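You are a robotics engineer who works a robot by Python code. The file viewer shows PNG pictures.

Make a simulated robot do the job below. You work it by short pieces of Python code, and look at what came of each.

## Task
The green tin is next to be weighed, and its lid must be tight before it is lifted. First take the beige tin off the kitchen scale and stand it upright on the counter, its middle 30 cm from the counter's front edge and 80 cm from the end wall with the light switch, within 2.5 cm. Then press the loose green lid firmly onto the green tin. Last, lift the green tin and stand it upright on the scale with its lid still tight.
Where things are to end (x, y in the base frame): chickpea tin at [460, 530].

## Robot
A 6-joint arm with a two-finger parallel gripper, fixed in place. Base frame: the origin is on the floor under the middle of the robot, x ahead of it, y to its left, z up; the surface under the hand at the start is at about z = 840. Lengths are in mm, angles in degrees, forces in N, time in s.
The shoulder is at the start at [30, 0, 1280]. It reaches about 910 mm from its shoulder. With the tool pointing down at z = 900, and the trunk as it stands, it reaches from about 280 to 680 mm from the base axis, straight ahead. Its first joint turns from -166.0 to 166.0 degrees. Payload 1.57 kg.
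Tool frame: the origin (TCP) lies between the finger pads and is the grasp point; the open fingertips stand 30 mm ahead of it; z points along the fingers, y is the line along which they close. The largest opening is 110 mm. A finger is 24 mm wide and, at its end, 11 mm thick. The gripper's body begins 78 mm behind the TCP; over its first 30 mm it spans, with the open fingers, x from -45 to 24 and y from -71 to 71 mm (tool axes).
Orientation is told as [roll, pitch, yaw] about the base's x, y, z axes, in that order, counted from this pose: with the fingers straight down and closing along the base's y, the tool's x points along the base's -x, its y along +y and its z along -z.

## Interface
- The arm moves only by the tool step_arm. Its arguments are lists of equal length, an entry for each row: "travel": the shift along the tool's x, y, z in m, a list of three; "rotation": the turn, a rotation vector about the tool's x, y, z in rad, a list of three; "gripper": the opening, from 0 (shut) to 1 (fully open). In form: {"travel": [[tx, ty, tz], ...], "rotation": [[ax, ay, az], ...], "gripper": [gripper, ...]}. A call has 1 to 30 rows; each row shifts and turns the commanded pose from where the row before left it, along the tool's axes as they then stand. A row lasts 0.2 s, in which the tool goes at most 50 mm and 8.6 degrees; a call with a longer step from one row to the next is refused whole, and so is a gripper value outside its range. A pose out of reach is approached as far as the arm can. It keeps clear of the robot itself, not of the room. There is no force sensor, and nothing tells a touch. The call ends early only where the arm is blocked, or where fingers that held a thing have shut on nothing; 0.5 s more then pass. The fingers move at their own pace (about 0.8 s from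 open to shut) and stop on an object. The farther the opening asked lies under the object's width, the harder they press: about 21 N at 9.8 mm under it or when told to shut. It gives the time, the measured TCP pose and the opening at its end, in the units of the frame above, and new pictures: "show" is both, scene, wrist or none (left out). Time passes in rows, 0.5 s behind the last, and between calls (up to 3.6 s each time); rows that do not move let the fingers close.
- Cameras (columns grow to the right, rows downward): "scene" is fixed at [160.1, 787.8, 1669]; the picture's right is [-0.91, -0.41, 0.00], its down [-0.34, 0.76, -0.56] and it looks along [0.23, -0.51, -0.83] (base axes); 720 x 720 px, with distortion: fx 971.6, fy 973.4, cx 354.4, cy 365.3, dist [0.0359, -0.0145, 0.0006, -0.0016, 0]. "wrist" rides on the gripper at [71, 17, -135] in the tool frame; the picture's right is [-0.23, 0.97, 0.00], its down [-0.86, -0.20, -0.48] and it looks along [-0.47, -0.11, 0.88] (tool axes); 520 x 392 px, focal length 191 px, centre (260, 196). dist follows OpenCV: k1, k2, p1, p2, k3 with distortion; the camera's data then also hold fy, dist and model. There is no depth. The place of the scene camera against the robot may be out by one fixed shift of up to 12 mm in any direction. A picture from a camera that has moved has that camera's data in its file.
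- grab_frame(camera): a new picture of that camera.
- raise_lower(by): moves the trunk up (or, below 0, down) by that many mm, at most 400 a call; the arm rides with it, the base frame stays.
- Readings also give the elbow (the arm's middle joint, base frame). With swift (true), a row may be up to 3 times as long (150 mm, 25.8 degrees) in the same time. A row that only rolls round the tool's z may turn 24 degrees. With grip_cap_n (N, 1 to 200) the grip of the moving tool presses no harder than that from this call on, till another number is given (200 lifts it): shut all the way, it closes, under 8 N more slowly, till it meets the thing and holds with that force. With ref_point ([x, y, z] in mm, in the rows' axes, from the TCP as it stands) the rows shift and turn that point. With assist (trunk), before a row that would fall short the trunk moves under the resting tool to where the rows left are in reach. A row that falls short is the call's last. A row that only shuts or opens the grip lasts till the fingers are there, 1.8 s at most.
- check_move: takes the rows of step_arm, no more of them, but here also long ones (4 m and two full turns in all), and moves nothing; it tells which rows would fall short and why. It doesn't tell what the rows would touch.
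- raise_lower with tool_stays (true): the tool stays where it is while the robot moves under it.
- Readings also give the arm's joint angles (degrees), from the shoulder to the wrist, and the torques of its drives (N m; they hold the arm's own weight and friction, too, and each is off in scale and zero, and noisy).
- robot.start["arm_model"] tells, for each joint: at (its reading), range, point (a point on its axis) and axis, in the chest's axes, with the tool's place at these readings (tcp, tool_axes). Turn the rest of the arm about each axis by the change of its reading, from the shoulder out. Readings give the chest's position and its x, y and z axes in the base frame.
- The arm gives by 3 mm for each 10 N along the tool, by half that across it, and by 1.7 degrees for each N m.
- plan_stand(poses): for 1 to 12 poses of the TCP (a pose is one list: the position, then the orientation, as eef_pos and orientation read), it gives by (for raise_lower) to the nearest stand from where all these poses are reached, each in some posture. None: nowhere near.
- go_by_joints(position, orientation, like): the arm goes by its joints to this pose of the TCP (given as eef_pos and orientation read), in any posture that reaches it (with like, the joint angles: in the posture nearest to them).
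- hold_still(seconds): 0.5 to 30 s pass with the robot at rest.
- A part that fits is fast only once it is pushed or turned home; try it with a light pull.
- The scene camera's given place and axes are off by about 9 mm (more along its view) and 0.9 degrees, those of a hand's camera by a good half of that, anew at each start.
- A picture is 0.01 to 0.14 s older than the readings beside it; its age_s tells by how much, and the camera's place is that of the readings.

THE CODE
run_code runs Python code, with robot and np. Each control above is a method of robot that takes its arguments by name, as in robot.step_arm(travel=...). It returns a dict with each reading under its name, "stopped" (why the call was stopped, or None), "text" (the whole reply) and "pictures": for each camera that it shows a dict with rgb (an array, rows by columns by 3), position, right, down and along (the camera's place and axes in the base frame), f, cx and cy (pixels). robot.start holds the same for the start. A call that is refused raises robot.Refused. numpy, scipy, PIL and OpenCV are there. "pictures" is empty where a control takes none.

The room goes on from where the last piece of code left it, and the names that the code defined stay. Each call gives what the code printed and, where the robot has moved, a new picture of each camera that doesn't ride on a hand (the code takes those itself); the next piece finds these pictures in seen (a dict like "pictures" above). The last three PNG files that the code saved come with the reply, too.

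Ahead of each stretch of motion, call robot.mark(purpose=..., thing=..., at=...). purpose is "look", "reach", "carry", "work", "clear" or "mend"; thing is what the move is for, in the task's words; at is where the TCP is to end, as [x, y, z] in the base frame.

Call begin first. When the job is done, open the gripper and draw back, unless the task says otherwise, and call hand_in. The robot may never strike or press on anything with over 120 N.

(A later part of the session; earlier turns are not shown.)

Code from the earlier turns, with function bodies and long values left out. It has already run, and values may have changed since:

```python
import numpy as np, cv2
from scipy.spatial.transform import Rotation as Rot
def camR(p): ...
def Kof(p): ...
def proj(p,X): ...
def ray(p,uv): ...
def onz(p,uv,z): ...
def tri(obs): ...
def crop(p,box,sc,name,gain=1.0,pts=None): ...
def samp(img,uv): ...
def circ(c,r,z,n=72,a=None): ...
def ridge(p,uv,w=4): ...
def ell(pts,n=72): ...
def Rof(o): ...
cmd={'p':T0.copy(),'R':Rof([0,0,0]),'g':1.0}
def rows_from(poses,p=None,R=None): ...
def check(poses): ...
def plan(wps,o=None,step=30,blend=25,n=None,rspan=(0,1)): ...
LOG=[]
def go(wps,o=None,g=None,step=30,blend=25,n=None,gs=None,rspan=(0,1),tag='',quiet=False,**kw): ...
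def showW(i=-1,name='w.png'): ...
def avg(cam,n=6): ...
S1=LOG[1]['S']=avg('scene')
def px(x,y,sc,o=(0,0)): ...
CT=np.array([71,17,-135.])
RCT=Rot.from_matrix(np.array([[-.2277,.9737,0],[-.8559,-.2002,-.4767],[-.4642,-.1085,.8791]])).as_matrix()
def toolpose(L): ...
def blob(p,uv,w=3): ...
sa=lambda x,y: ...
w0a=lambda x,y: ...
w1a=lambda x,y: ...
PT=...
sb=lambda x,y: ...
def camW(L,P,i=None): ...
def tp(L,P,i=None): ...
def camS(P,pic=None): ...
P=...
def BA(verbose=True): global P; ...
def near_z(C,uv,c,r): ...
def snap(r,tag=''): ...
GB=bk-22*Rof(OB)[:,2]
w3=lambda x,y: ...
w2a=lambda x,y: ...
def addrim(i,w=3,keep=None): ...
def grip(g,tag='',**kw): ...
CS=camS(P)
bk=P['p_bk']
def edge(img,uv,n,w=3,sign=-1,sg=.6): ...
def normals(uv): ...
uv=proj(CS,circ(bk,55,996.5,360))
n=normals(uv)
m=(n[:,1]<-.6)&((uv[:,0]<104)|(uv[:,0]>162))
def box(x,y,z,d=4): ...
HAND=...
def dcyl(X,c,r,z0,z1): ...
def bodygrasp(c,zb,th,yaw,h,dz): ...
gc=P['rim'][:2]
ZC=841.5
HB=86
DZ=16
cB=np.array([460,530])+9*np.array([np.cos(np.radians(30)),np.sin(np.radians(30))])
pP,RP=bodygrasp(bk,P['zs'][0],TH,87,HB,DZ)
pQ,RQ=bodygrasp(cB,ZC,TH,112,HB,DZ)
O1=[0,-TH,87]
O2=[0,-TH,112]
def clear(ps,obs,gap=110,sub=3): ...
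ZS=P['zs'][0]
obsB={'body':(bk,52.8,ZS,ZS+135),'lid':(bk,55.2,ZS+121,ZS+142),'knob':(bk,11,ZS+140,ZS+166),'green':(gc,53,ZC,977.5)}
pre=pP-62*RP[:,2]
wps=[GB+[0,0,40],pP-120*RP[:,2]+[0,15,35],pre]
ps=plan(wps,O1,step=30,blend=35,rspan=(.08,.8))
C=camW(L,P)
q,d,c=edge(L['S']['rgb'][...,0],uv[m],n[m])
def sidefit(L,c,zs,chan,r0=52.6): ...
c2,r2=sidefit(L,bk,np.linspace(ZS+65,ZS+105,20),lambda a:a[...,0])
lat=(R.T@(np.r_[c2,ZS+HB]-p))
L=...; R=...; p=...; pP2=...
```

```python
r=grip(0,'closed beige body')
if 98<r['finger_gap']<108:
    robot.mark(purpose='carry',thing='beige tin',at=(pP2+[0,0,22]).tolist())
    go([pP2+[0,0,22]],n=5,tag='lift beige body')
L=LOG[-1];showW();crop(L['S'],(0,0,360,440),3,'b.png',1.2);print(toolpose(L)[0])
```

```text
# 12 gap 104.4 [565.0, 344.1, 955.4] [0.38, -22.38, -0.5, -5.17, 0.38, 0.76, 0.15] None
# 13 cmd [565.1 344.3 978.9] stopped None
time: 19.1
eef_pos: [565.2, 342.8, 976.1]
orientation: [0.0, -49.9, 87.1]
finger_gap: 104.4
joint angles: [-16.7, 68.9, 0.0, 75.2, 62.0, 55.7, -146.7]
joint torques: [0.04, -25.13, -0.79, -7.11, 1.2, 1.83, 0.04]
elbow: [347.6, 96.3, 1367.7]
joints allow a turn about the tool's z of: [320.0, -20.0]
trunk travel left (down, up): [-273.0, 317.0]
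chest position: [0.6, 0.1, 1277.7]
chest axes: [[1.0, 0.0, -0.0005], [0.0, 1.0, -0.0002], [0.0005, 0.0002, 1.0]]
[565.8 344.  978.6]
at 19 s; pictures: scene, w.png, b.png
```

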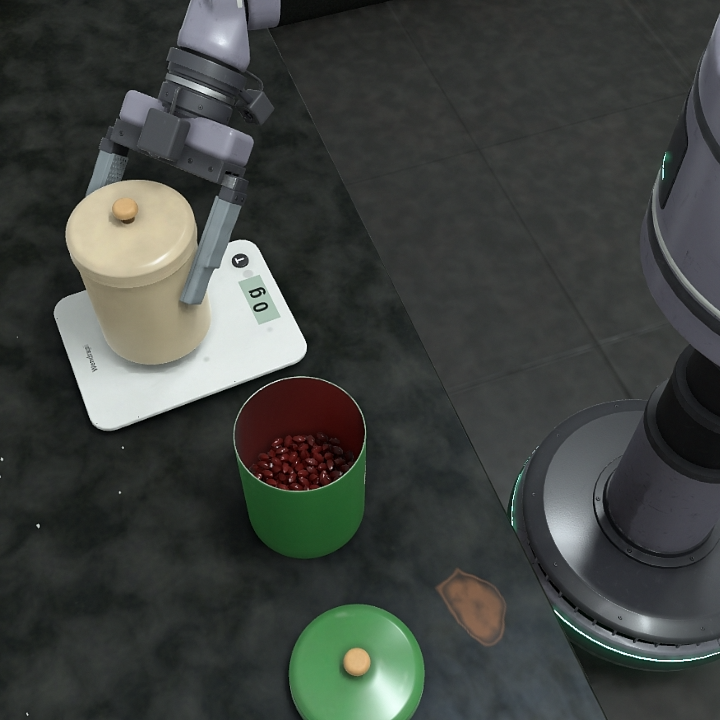

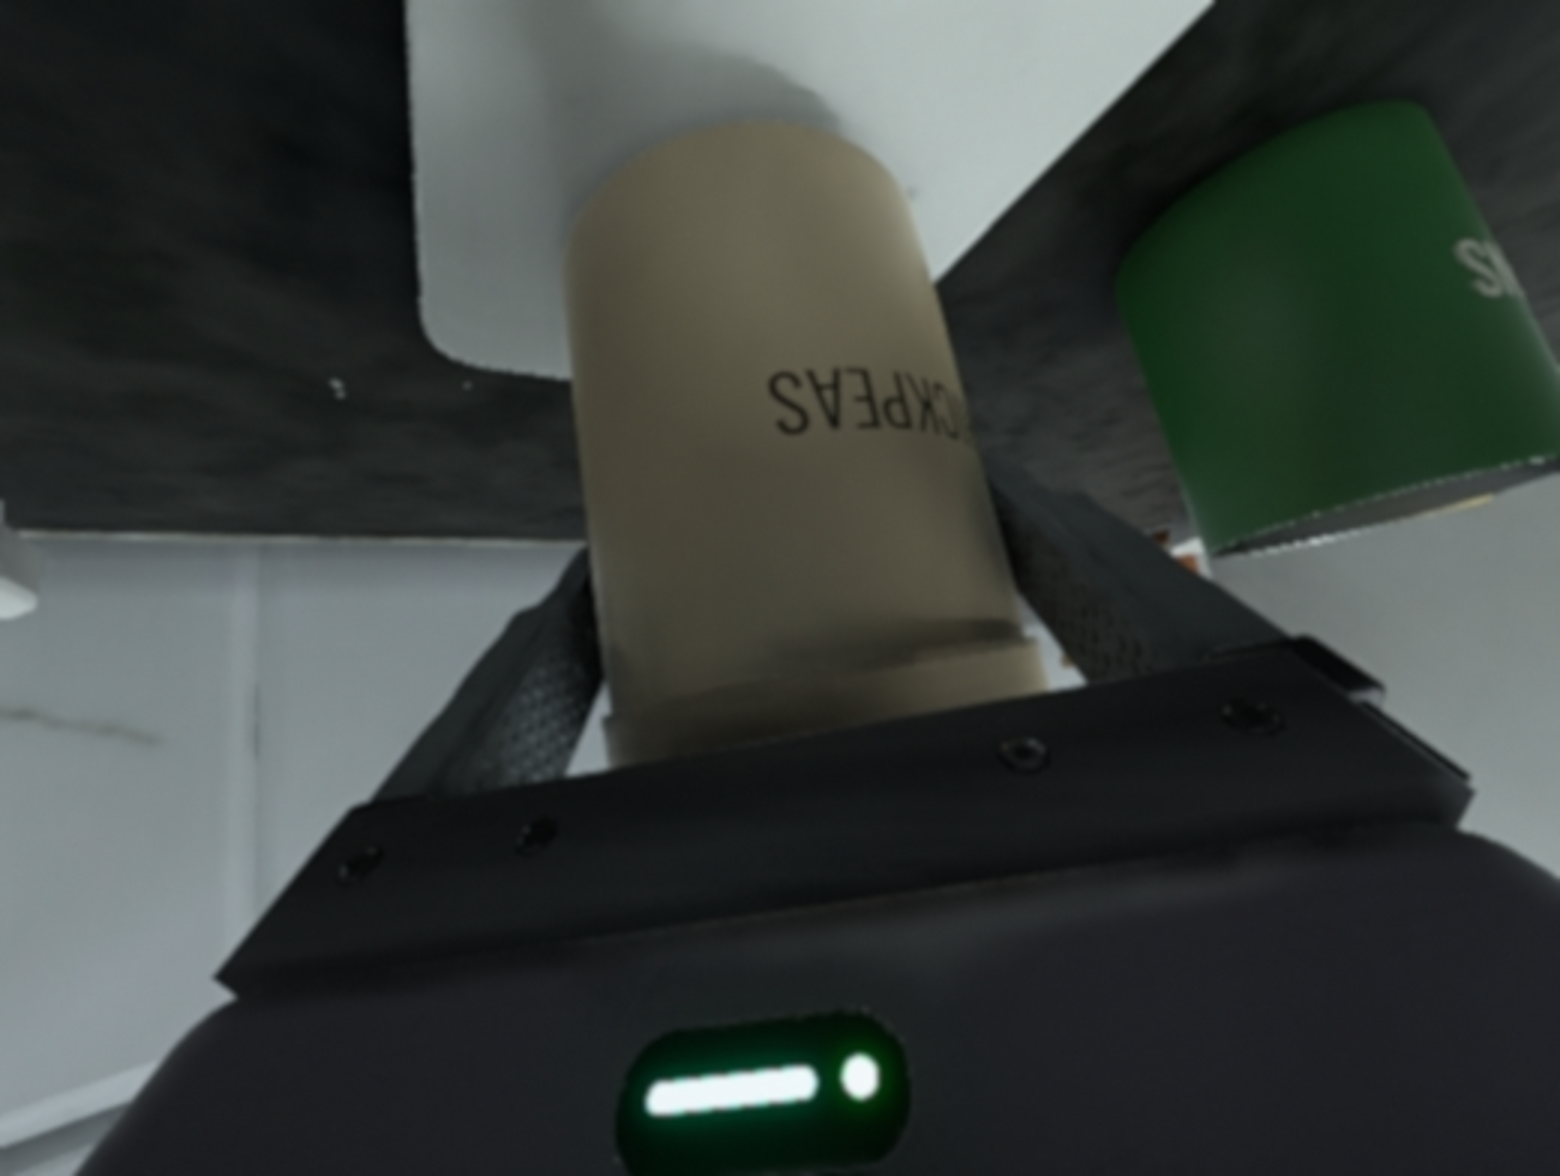

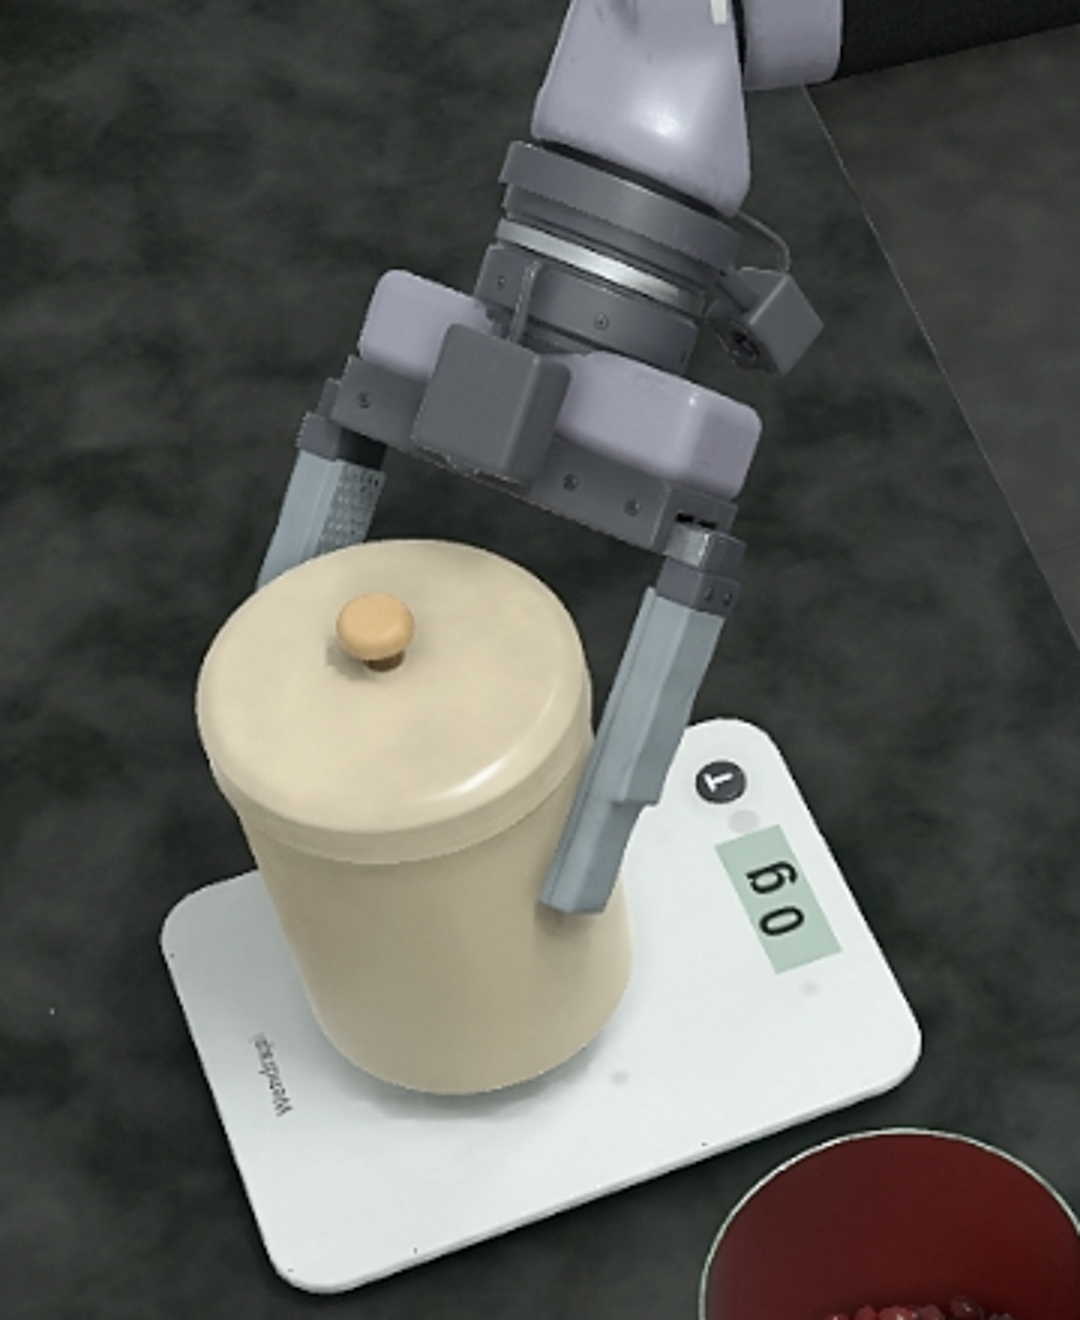

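```python
pQ2=pQ+[0,0,-0.7]
wps=[[530,445,pP2[2]+24],pQ2+[3,0,38],pQ2]
ps=plan(wps,O2,step=22,blend=30,rspan=(.05,.72));print(len(ps))
cl=clear(ps,{'green':(gc,53,ZC,977.5)},gap=104.4);print(cl)
ctr=np.array([p+DZ*R[:,2]-[0,0,HB] for p,R in ps]);print(np.c_[ctr,np.hypot(*(ctr[:,:2]-gc).T)-108.5])
tr,ro=rows_from(ps);t=robot.check_move(travel=tr,rotation=ro,gripper=[0]*len(tr))['text'];print(t)
if 'every row' in t and min(cl['green'])>=9:
    robot.mark(purpose='carry',thing='beige tin',at=pQ2.tolist())
    go(wps,O2,step=22,blend=30,rspan=(.05,.72),tag='beige down')
    L=LOG[-1];showW();crop(L['S'],(40,300,400,660),4,'b.png',1.3,np.r_[proj(CS,circ(cB,52.8,ZC+1)),proj(CS,circ(cB,55,ZC+135.8))]);print(toolpose(L)[0])
```

```text
16
{'green': [112, 107, 99, 89, 78, 67, 57, 46, 35, 26, 20, 16, 14, 13, 12, 12]}
[[564.9 359.  882.7 122.2]
 [562.4 366.  882.8 117.1]
 [558.3 376.9 883.1 109.1]
 [552.9 391.  883.3  99.2]
 [546.5 407.7 883.7  88.4]
 [539.3 426.2 884.   77.5]
 [530.9 445.8 884.2  67. ]
 [520.3 465.  883.7  56.3]
 [507.9 483.1 882.7  46. ]
 [495.1 500.2 881.4  37.6]
 [483.6 516.2 880.2  32.6]
 [473.9 529.7 875.4  30.5]
 [469.6 534.4 862.3  29.5]
 [468.6 534.5 850.8  28.7]
 [468.  534.5 843.4  28.2]
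 [467.8 534.5 840.8  28.1]]
every row is in reach
# 14 cmd [472.4 523.1 937.1] stopped None
time: 22.6
eef_pos: [472.6, 521.9, 936.8]
orientation: [0.0, -50.2, 112.2]
finger_gap: 104.4
joint angles: [-34.3, 88.7, 0.0, 37.9, 41.6, 69.6, -133.1]
joint torques: [-0.01, -24.54, -0.82, -6.43, 0.96, 0.38, 0.05]
elbow: [314.0, 193.7, 1253.4]
joints allow a turn about the tool's z of: [300.0, -40.0]
trunk travel left (down, up): [-273.0, 317.0]
chest position: [-1.2, -0.6, 1279.6]
chest axes: [[1.0, 0.0, 0.0002], [0.0, 1.0, 0.0003], [-0.0002, -0.0003, 1.0]]
[473.5 522.3 938.2]
at 23 s; pictures: scene, w.png, b.png
```

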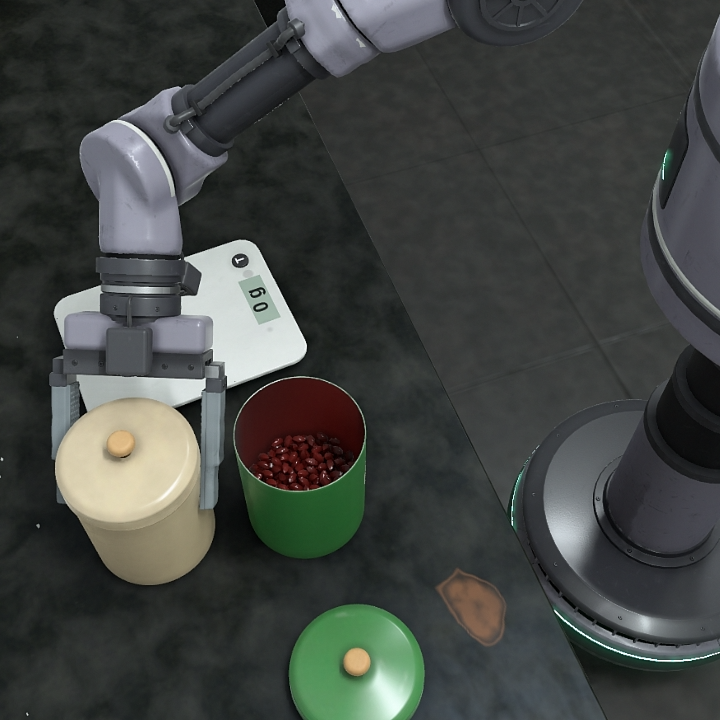

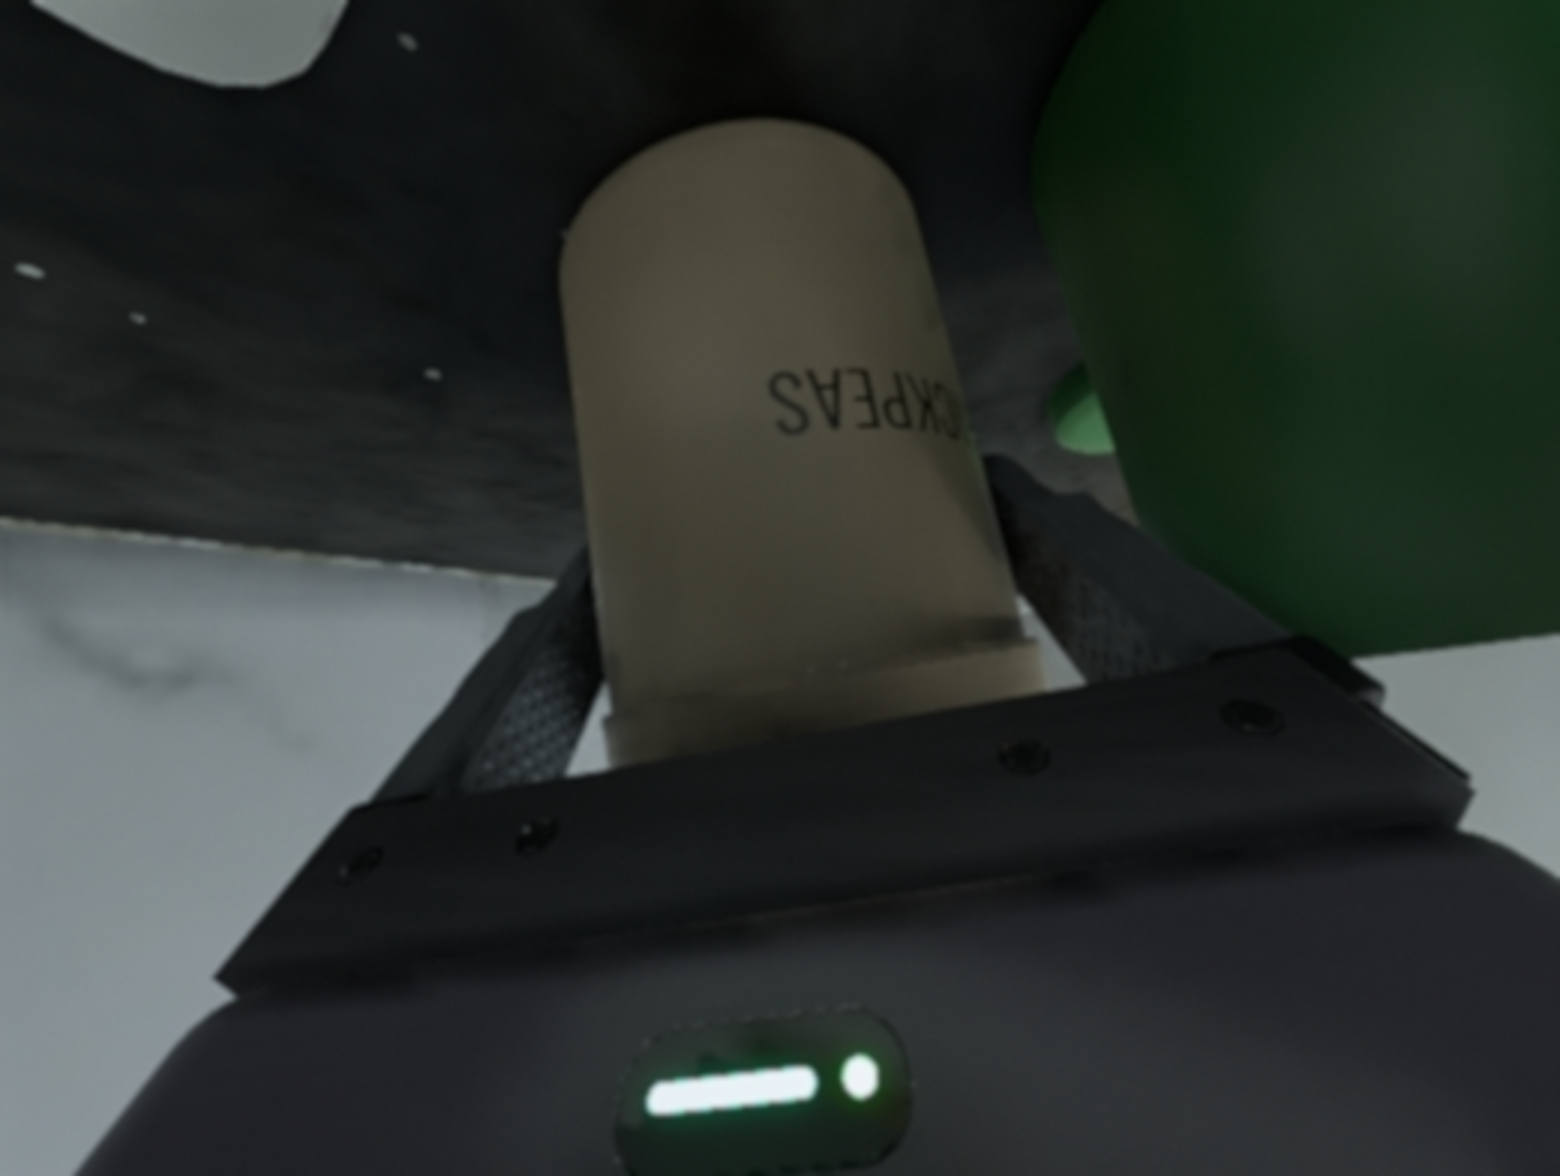

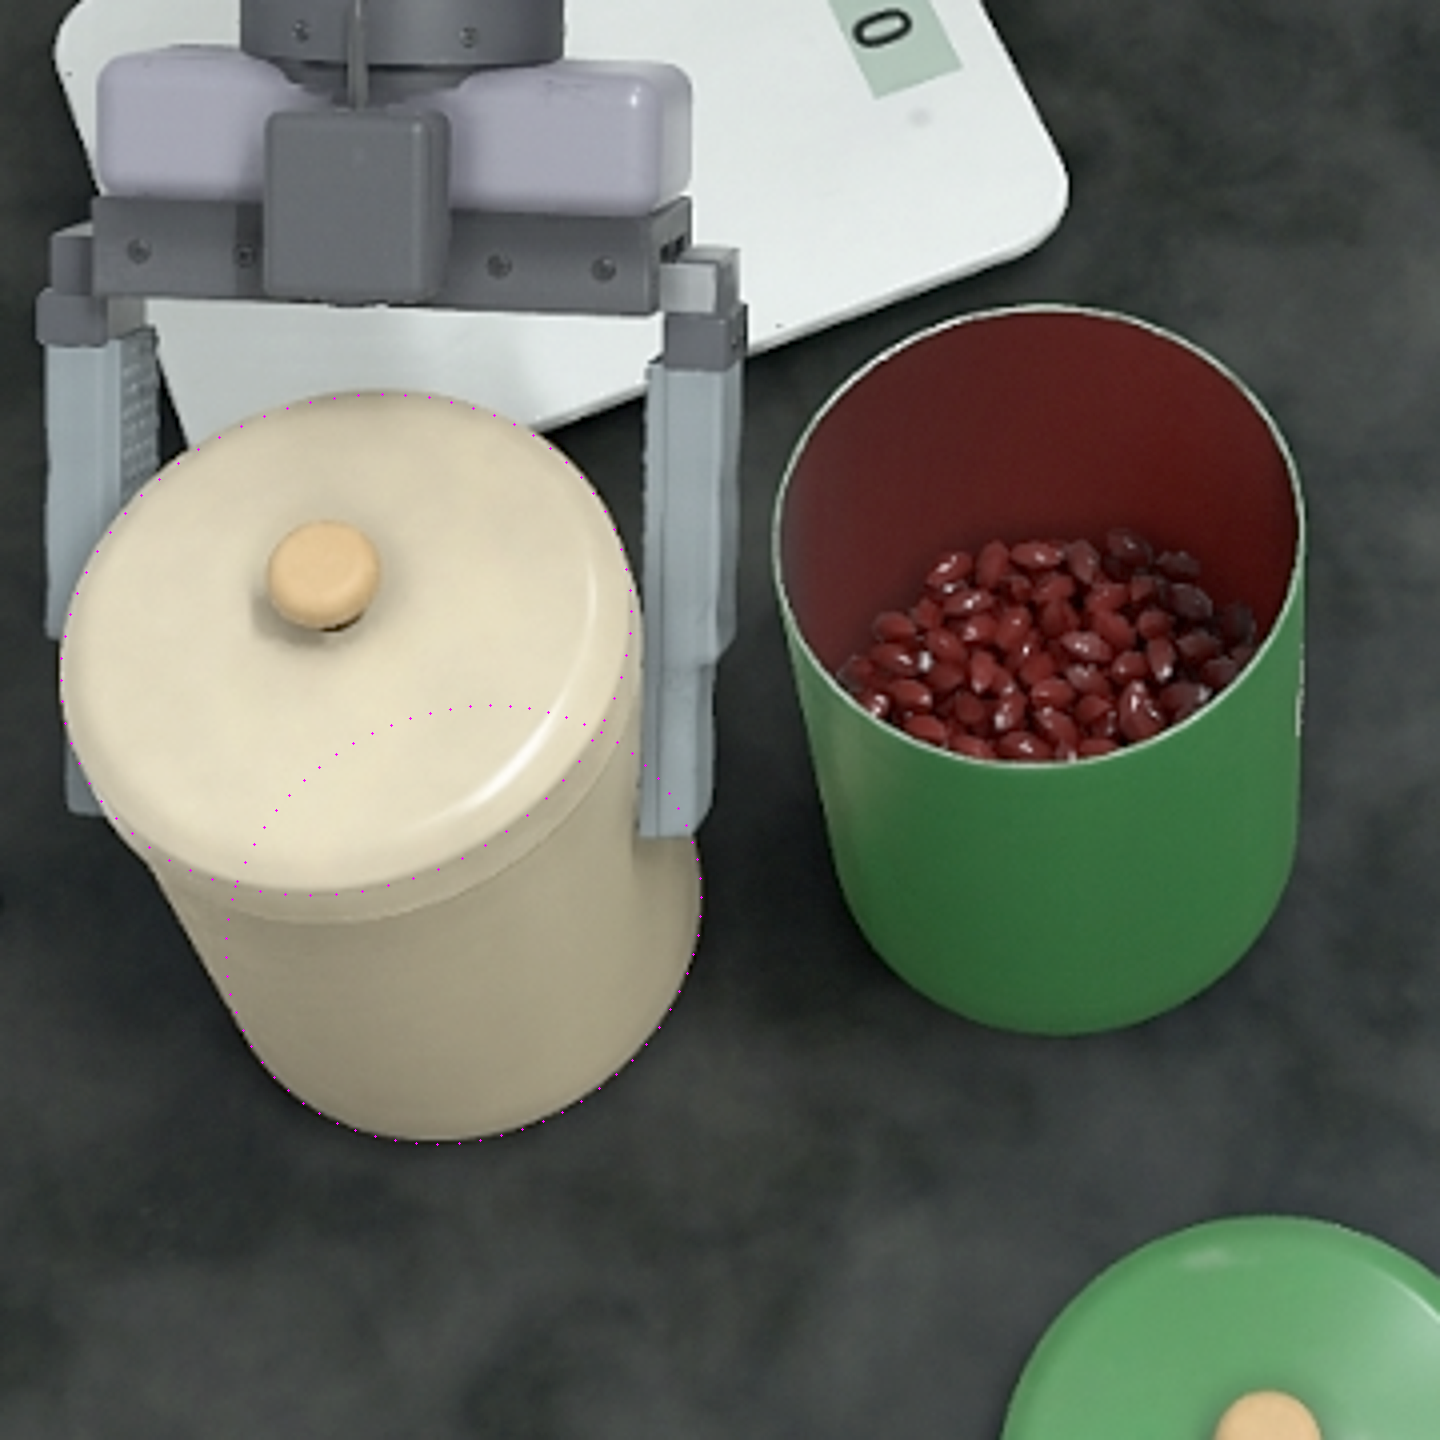

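```python
OG=[0,0,45]
back=pQ2-75*RQ[:,2]
wps=[back,[470,445,1075],[gc[0],gc[1],1070]]
obs={'beige':(cB,53,ZC,ZC+135),'blid':(cB,55.5,ZC+121,ZC+142),'bknob':(cB,11,ZC+140,ZC+166),'green':(gc,53,ZC,977.5)}
ps=plan(wps,OG,step=30,blend=22,rspan=(.3,1));print(len(ps));cl=clear(ps,obs);[print(k,v) for k,v in cl.items()]
tr,ro=rows_from(ps);t=robot.check_move(travel=tr,rotation=ro,gripper=[1]*len(tr))['text'];print(t)
if 'every row' in t and min(cl['green'])>=8 and min(cl['blid'])>=2:
    robot.mark(purpose='clear',thing='beige tin',at=[gc[0],gc[1],1070])
    grip(1.0,'released beige')
    go(wps,OG,step=30,blend=22,rspan=(.3,1),gs=lambda ps:[1.0 if p[2]<1062 and i<len(ps)-5 else .45 for i,(p,R) in enumerate(ps)],tag='over green');showW()
```

```text
24
beige [2, 2, 2, 2, 2, 4, 8, 11, 17, 26, 38, 52, 66, 74, 74, 73, 73, 76, 80, 85, 89, 93, 96, 97]
blid [4, 4, 4, 4, 4, 4, 5, 8, 11, 21, 32, 45, 59, 67, 67, 65, 66, 69, 73, 78, 83, 87, 90, 91]
bknob [36, 40, 47, 52, 52, 53, 53, 53, 55, 59, 63, 70, 79, 83, 81, 82, 85, 90, 97, 104, 110, 115, 119, 120]
green [9, 9, 9, 9, 9, 9, 11, 13, 12, 14, 28, 45, 60, 71, 72, 70, 69, 68, 65, 62, 62, 62, 62, 63]
every row is in reach
# 15 gap 110.0 [471.6, 522.1, 933.0] [0.17, -24.39, -1.27, -6.61, 0.74, 0.58, 0.09] None
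# 16 cmd [ 355.7  456.4 1070. ] stopped None
time: 28.6
eef_pos: [355.2, 454.7, 1067.5]
orientation: [-0.2, 0.1, 45.1]
finger_gap: 50.0
joint angles: [-54.6, 49.7, 0.0, 77.6, -16.7, 61.7, -7.1]
joint torques: [0.71, -21.14, -1.27, -6.67, -0.05, 0.18, 0.03]
elbow: [192.3, 231.6, 1472.5]
joints allow a turn about the tool's z of: [180.0, -160.0]
trunk travel left (down, up): [-273.0, 317.0]
chest position: [-1.0, -0.2, 1279.5]
chest axes: [[1.0, 0.0, 0.0001], [0.0, 1.0, -0.0001], [-0.0001, 0.0001, 1.0]]
at 29 s; pictures: scene, w.png
```

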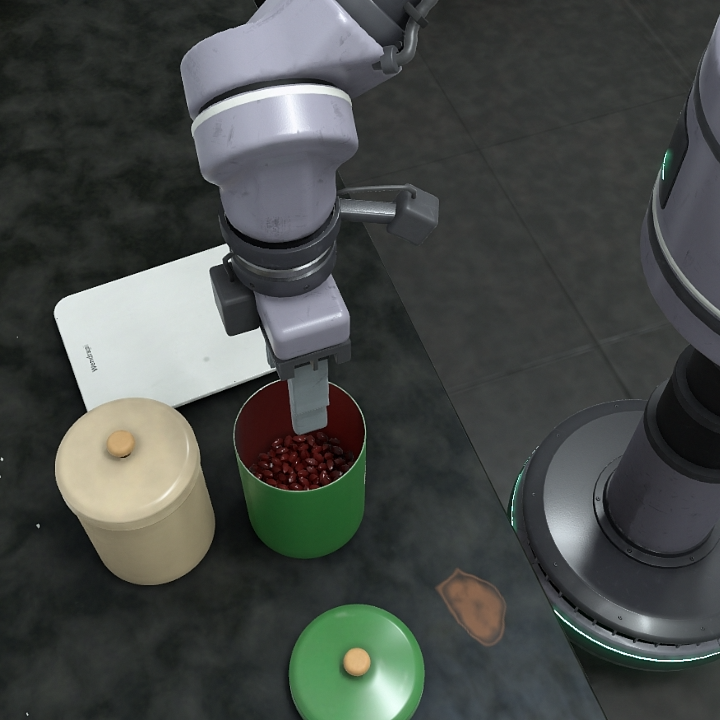

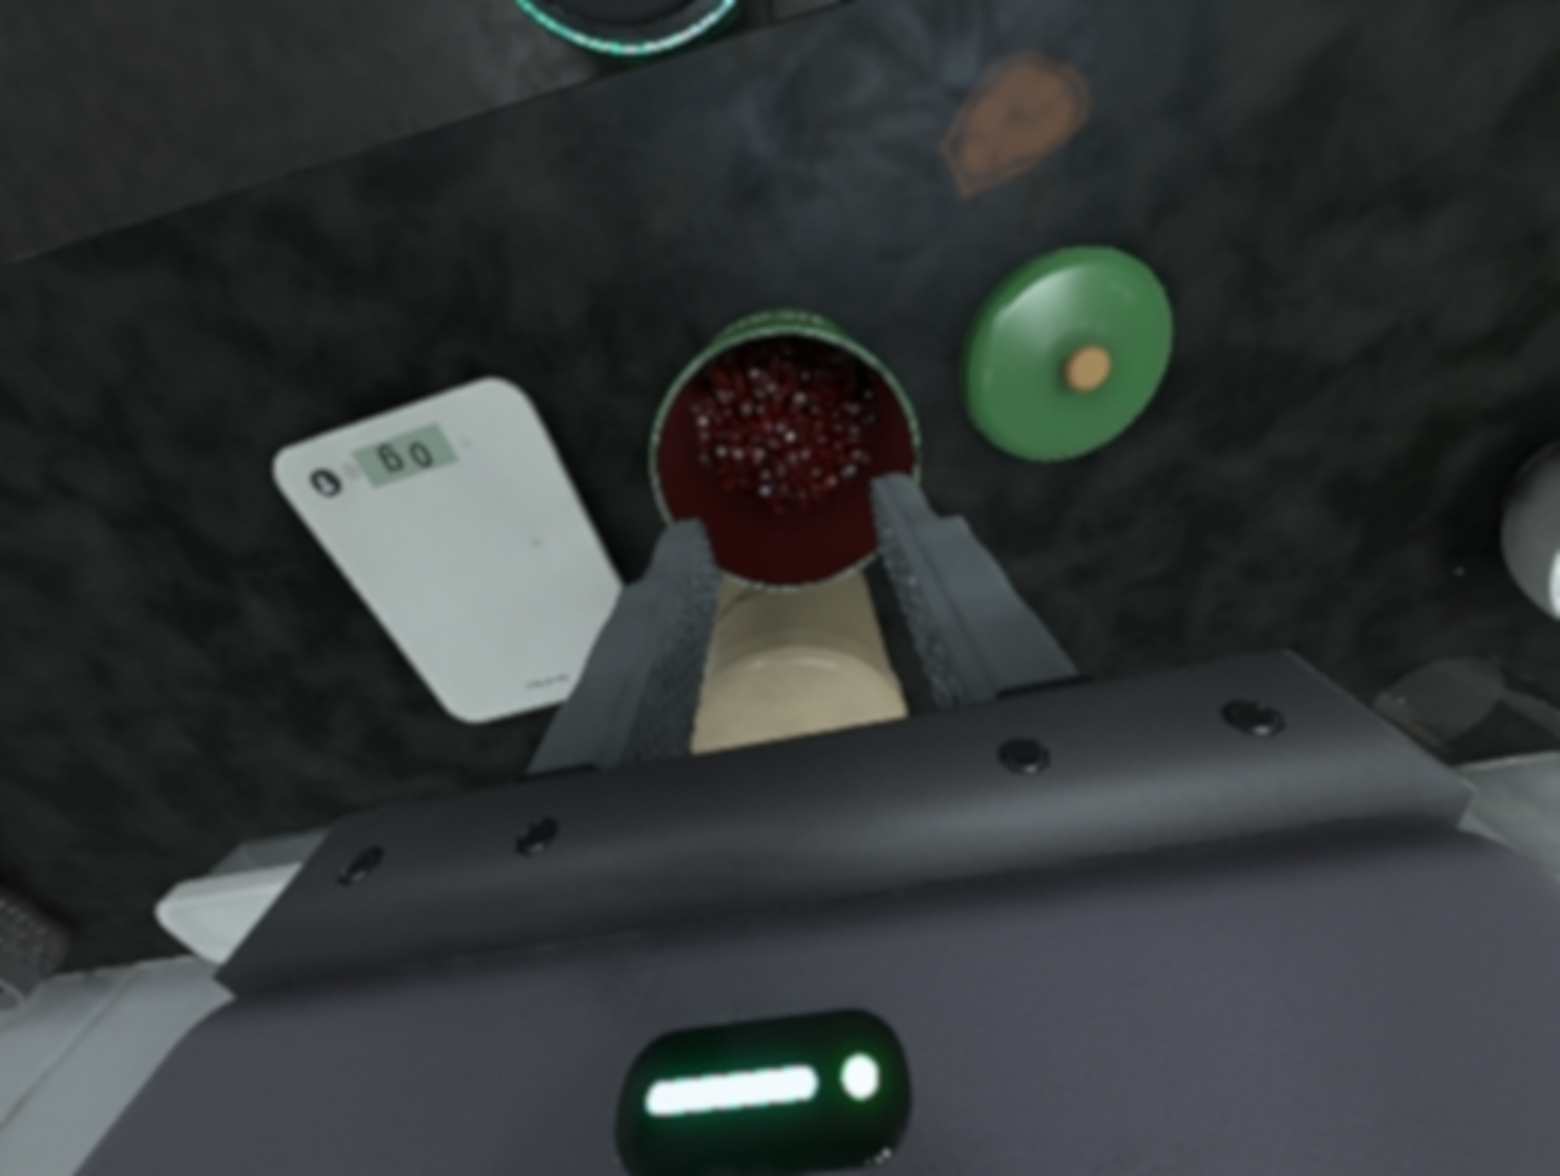

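```python
def toolpose(L):
    R=Rot.from_matrix(np.array([camR(L['W']).T@RCT,Rof(L['o'])])).mean().as_matrix()
    Rc=Rot.from_matrix(camR(L['W']).T@RCT).as_matrix()
    return (L['W']['position']-Rc@CT+L['p']+[.5,.4,1.4])/2,R
def knobc(pic,uv,w):
    a=pic['rgb'].astype(float);x0,y0=int(uv[0]-w),int(uv[1]-w);d=(a[...,0]-a[...,1])[y0:y0+2*w+1,x0:x0+2*w+1]
    d=cv2.resize(d,None,fx=8,fy=8,interpolation=cv2.INTER_CUBIC);th=(np.percentile(d,92)+np.percentile(d,35))/2
    yy,xx=np.nonzero(d>th);return px(xx.mean(),yy.mean(),8,(x0,y0))
W16=LOG[16]['W']
PT['gk']=(None,[('S',knobc(S1,(357,662),22),.4),(16,knobc(W16,w3(1088,368),13),.4)]);print(PT['gk'])
for k,uv_,sg in[('T',w3(325,483),.4),('d1',w3(373,488),.6),('d2',w3(351,448),.6),('d3',w3(438,423),.6),('d4',w3(458,462),.6),('m1',w3(465,442),.5),('m2',w3(535,542),.5)]:PT[k][1].append((16,uv_,sg))
PT['st']=('zc',[('S',px(871,1176,2),1.5),(16,w3(964,199),1.2)])
addrim(16,keep=lambda q:(q[:,1]<155)|((q[:,0]<225)&(q[:,1]<170))|((q[:,0]>243)&(q[:,0]<287)))
BA(False)
print();print(toolpose(LOG[16])[0],tp(LOG[16],P,16)[0],cmd['p'])
crop(W16,(200,70,410,220),7,'a.png',1.2,np.r_[proj(camW(LOG[16],P,16),circ(P['rim'],P['rim'][3],P['rim'][2])),proj(camW(LOG[16],P,16),circ(P['p_gk'],55.5,ZC+15))])
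```

```text
(None, [('S', array([356.4, 661.6]), 0.4), (16, array([361.7, 122.3]), 0.4)])
rim pts 16 39
wr [ 0.4  -0.32 -0.1 ] +- [0.13 0.11 0.12]
wt [-2.68 -5.3   5.34] +- [0.57 0.44 1.31]
wf [0.22] +- [0.35]
sr [0.61 0.32 0.35] +- [0.16 0.16 0.12]
st [ -4.63  -5.07 -14.26] +- [1.99 2.3  2.26]
zs [861.14] +- [1.61]
zc [842.66] +- [1.57]
rim [356.4  455.69 977.15  52.32] +- [0.49 0.45 1.32 0.13]
tip [29.18  0.42 11.9 ] +- [1.05 0.33 0.22]
e0 [ 0.71 -0.21  0.34  0.02 -0.04 -0.01] +- [0.4  0.34 0.36 0.05 0.06 0.05]
e1 [-0.01  0.57  0.22  0.02  0.01 -0.01] +- [0.31 0.4  0.33 0.05 0.05 0.05]
p_bk [ 565.94  356.11 1019.97] +- [0.58 0.52 1.29]
e2 [-0.36 -0.78 -0.41 -0.07 -0.01  0.02] +- [0.34 0.44 0.37 0.06 0.05 0.05]
e16 [-0.19  0.33 -0.15  0.02  0.01  0.  ] +- [0.37 0.38 0.38 0.06 0.06 0.05]
p_gk [250.48 575.98 880.76] +- [0.83 0.83 1.82]
prior rms 0.78; e0 rms 0.89; e1 rms 0.64; e2 rms 1.09; e16 rms 0.44; T rms 0.42; d1 rms 0.55; d2 rms 0.77; d3 rms 0.62; d4 rms 0.39; m1 rms 0.39; m2 rms 0.32; c1 rms 0.28; c2 rms 0.18; c3 rms 0.25; c4 rms 0.17; c5 rms 0.01; bk rms 0.19; c6 rms 0.50; c7 rms 0.22; gk rms 0.22; st rms 0.10; rimS rms 0.22; rim0 rms 0.25; rim1 rms 0.14; rim2 rms 0.23; rim16 rms 0.29; fing rms 0.66; 
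[ 355.5  456.1 1069.3] [ 355.3  456.4 1069.1] [ 355.7  456.4 1070. ]
at 29 s; pictures: a.png
```

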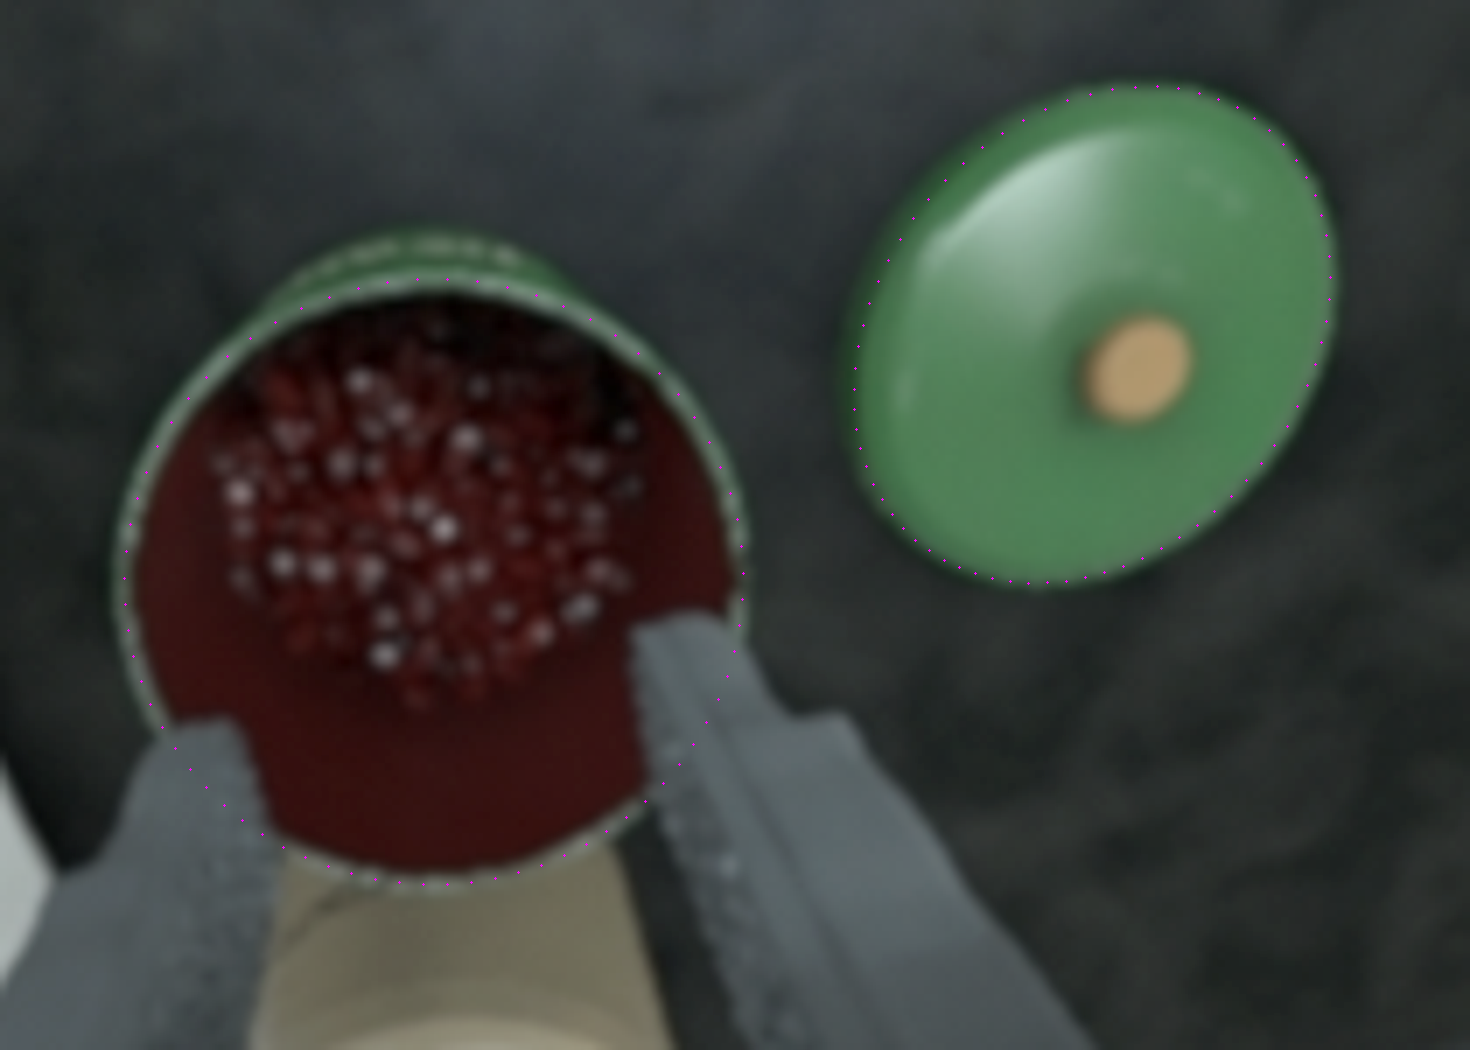

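```python
CS=camS(P);gk=P['p_gk'];gc=P['rim'][:2];ZC=842.0
GG=gk+[0,0,20]
wps=[[gk[0],gk[1],1030],GG]
ps=plan(wps,OG,step=35,blend=70);print(len(ps),clear(ps,{'green':(gc,53,ZC,977.5)},gap=50))
robot.mark(purpose='reach',thing='green lid',at=GG.tolist())
go(wps,OG,step=35,blend=70,tag='at green knob');L=LOG[-1];showW()
C=camW(L,P);print(toolpose(L)[0])
crop(L['W'],(190,90,340,240),8,'a.png',1.2,np.r_[proj(C,circ(gk,11,gk[2])),proj(C,circ(gk,55.5,ZC+15)),proj(C,circ(gk,55.5,ZC))])
```

```text
12 {'green': [61, 58, 52, 45, 39, 48, 62, 66, 63, 50, 45, 45]}
# 17 cmd [250.5 576.  900.8] stopped None
time: 31.5
eef_pos: [247.9, 574.4, 898.7]
orientation: [0.0, 0.1, 45.2]
finger_gap: 50.0
joint angles: [-69.2, 79.2, 0.0, 49.1, -16.4, 60.7, 7.8]
joint torques: [-0.14, -23.82, -0.81, -5.66, 0.09, 0.02, 0.18]
elbow: [151.8, 323.9, 1306.5]
joints allow a turn about the tool's z of: [160.0, -180.0]
trunk travel left (down, up): [-273.0, 317.0]
chest position: [-0.9, -0.3, 1279.5]
chest axes: [[1.0, 0.0, 0.0], [0.0, 1.0, 0.0], [0.0, 0.0, 1.0]]
[248.4 575.2 900.1]
at 31 s; pictures: scene, w.png, a.png
```

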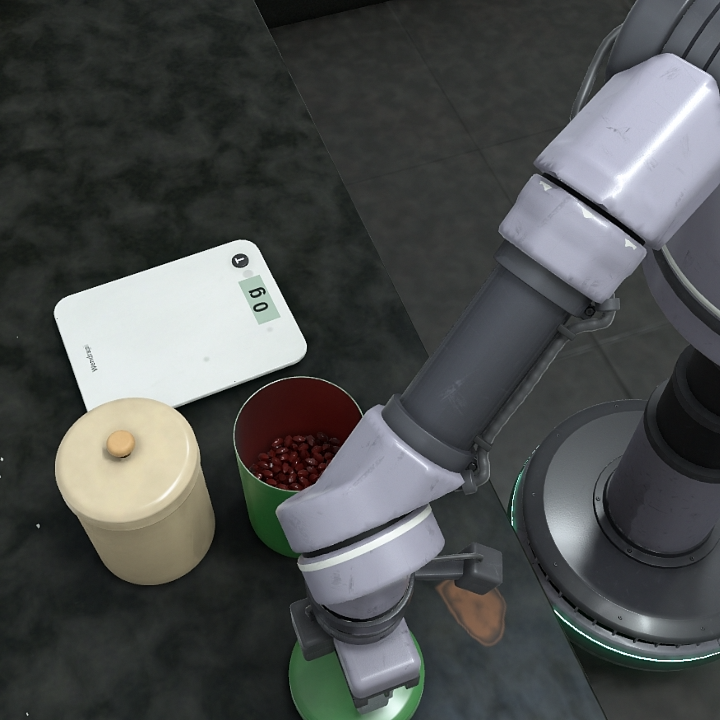

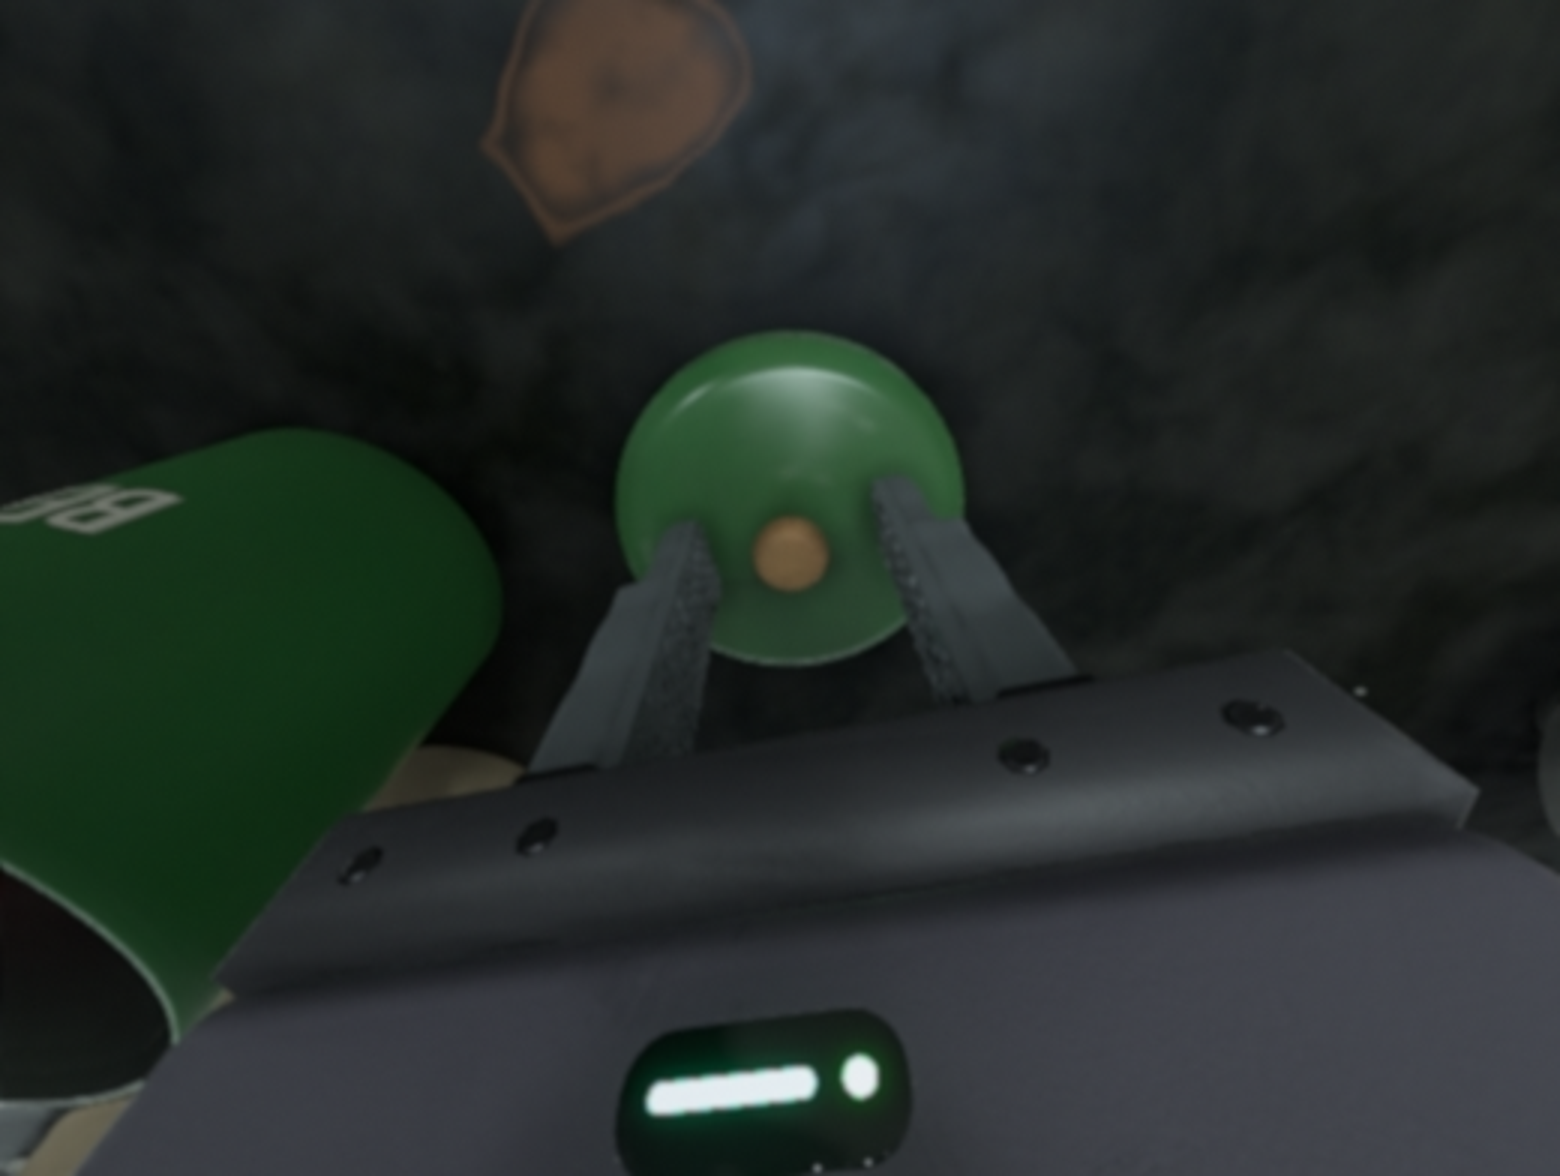

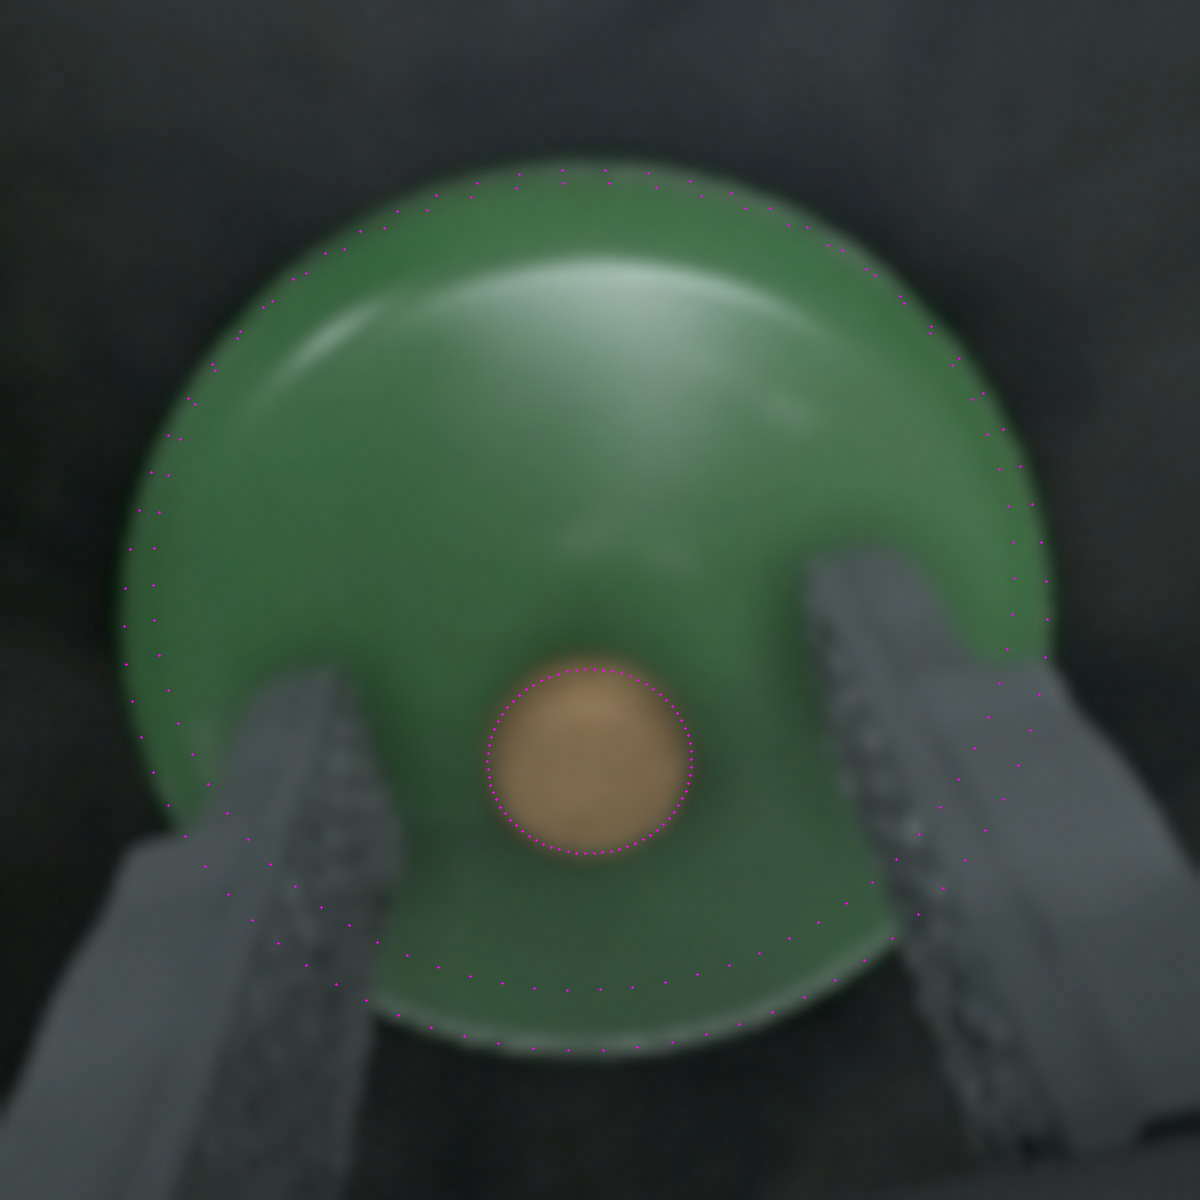

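```python
r=grip(0,'closed green knob');L=LOG[-1];C=camW(L,P);p,R=toolpose(L)
kk=onz(C,knobc(L['W'],(263,184),18),gk[2])[0];kt=R.T@(kk-p);print('knob in tool',kt)
HV=np.r_[gc-(Rof(OG)@kt)[:2]+[.4,0],1045]
wps=[GG+[0,0,80],np.r_[GG[:2]+[10,-12],1068],HV+[-10,12,16],HV]
ps=plan(wps,OG,step=32,blend=40);lidpts=circ([0,0],56,-59)
cl=[round(float(dcyl(lidpts+p_,gc,53,ZC,977.5))) for p_,_ in ps];print(cl)
if 17<r['finger_gap']<24 and min(cl)>=7:
    robot.mark(purpose='carry',thing='green lid',at=HV.tolist())
    go(wps,OG,step=32,blend=40,tag='lid hover');L=LOG[-1];print(toolpose(L)[0])
    C=camW(L,P);zl=toolpose(L)[0][2]-58.1
    crop(L['W'],(190,80,340,240),8,'a.png',1.2,np.r_[proj(C,circ(gc,56,zl+15)),proj(C,circ(gc,52.8,ZC))])
    crop(L['S'],(215,340,385,570),6,'b.png',1.2,np.r_[proj(CS,circ(gc,55.5,zl)),proj(CS,circ(gc,55.5,zl+15))])
```

```text
# 18 gap 20.2 [247.9, 574.3, 898.8] [-0.03, -23.13, -0.49, -6.73, 0.05, 0.15, 0.09] None
knob in tool [-1.  -0.2 19.4]
[51, 51, 51, 51, 50, 46, 40, 33, 29, 28, 26, 25, 19, 11, 9]
# 19 cmd [ 356.   455.2 1045. ] stopped None
time: 35.8
eef_pos: [354.6, 453.6, 1043.6]
orientation: [0.0, 0.1, 45.2]
finger_gap: 20.2
joint angles: [-54.5, 52.1, 0.0, 78.2, -15.7, 58.2, -6.2]
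joint torques: [-0.76, -22.14, -0.41, -6.22, -0.07, 0.01, 0.12]
elbow: [201.9, 241.1, 1462.1]
joints allow a turn about the tool's z of: [170.0, -160.0]
trunk travel left (down, up): [-273.0, 317.0]
chest position: [-0.7, -0.2, 1279.5]
chest axes: [[1.0, 0.0, -0.0001], [0.0, 1.0, -0.0001], [0.0001, 0.0001, 1.0]]
[ 354.9  454.6 1044.1]
at 36 s; pictures: scene, a.png, b.png
```

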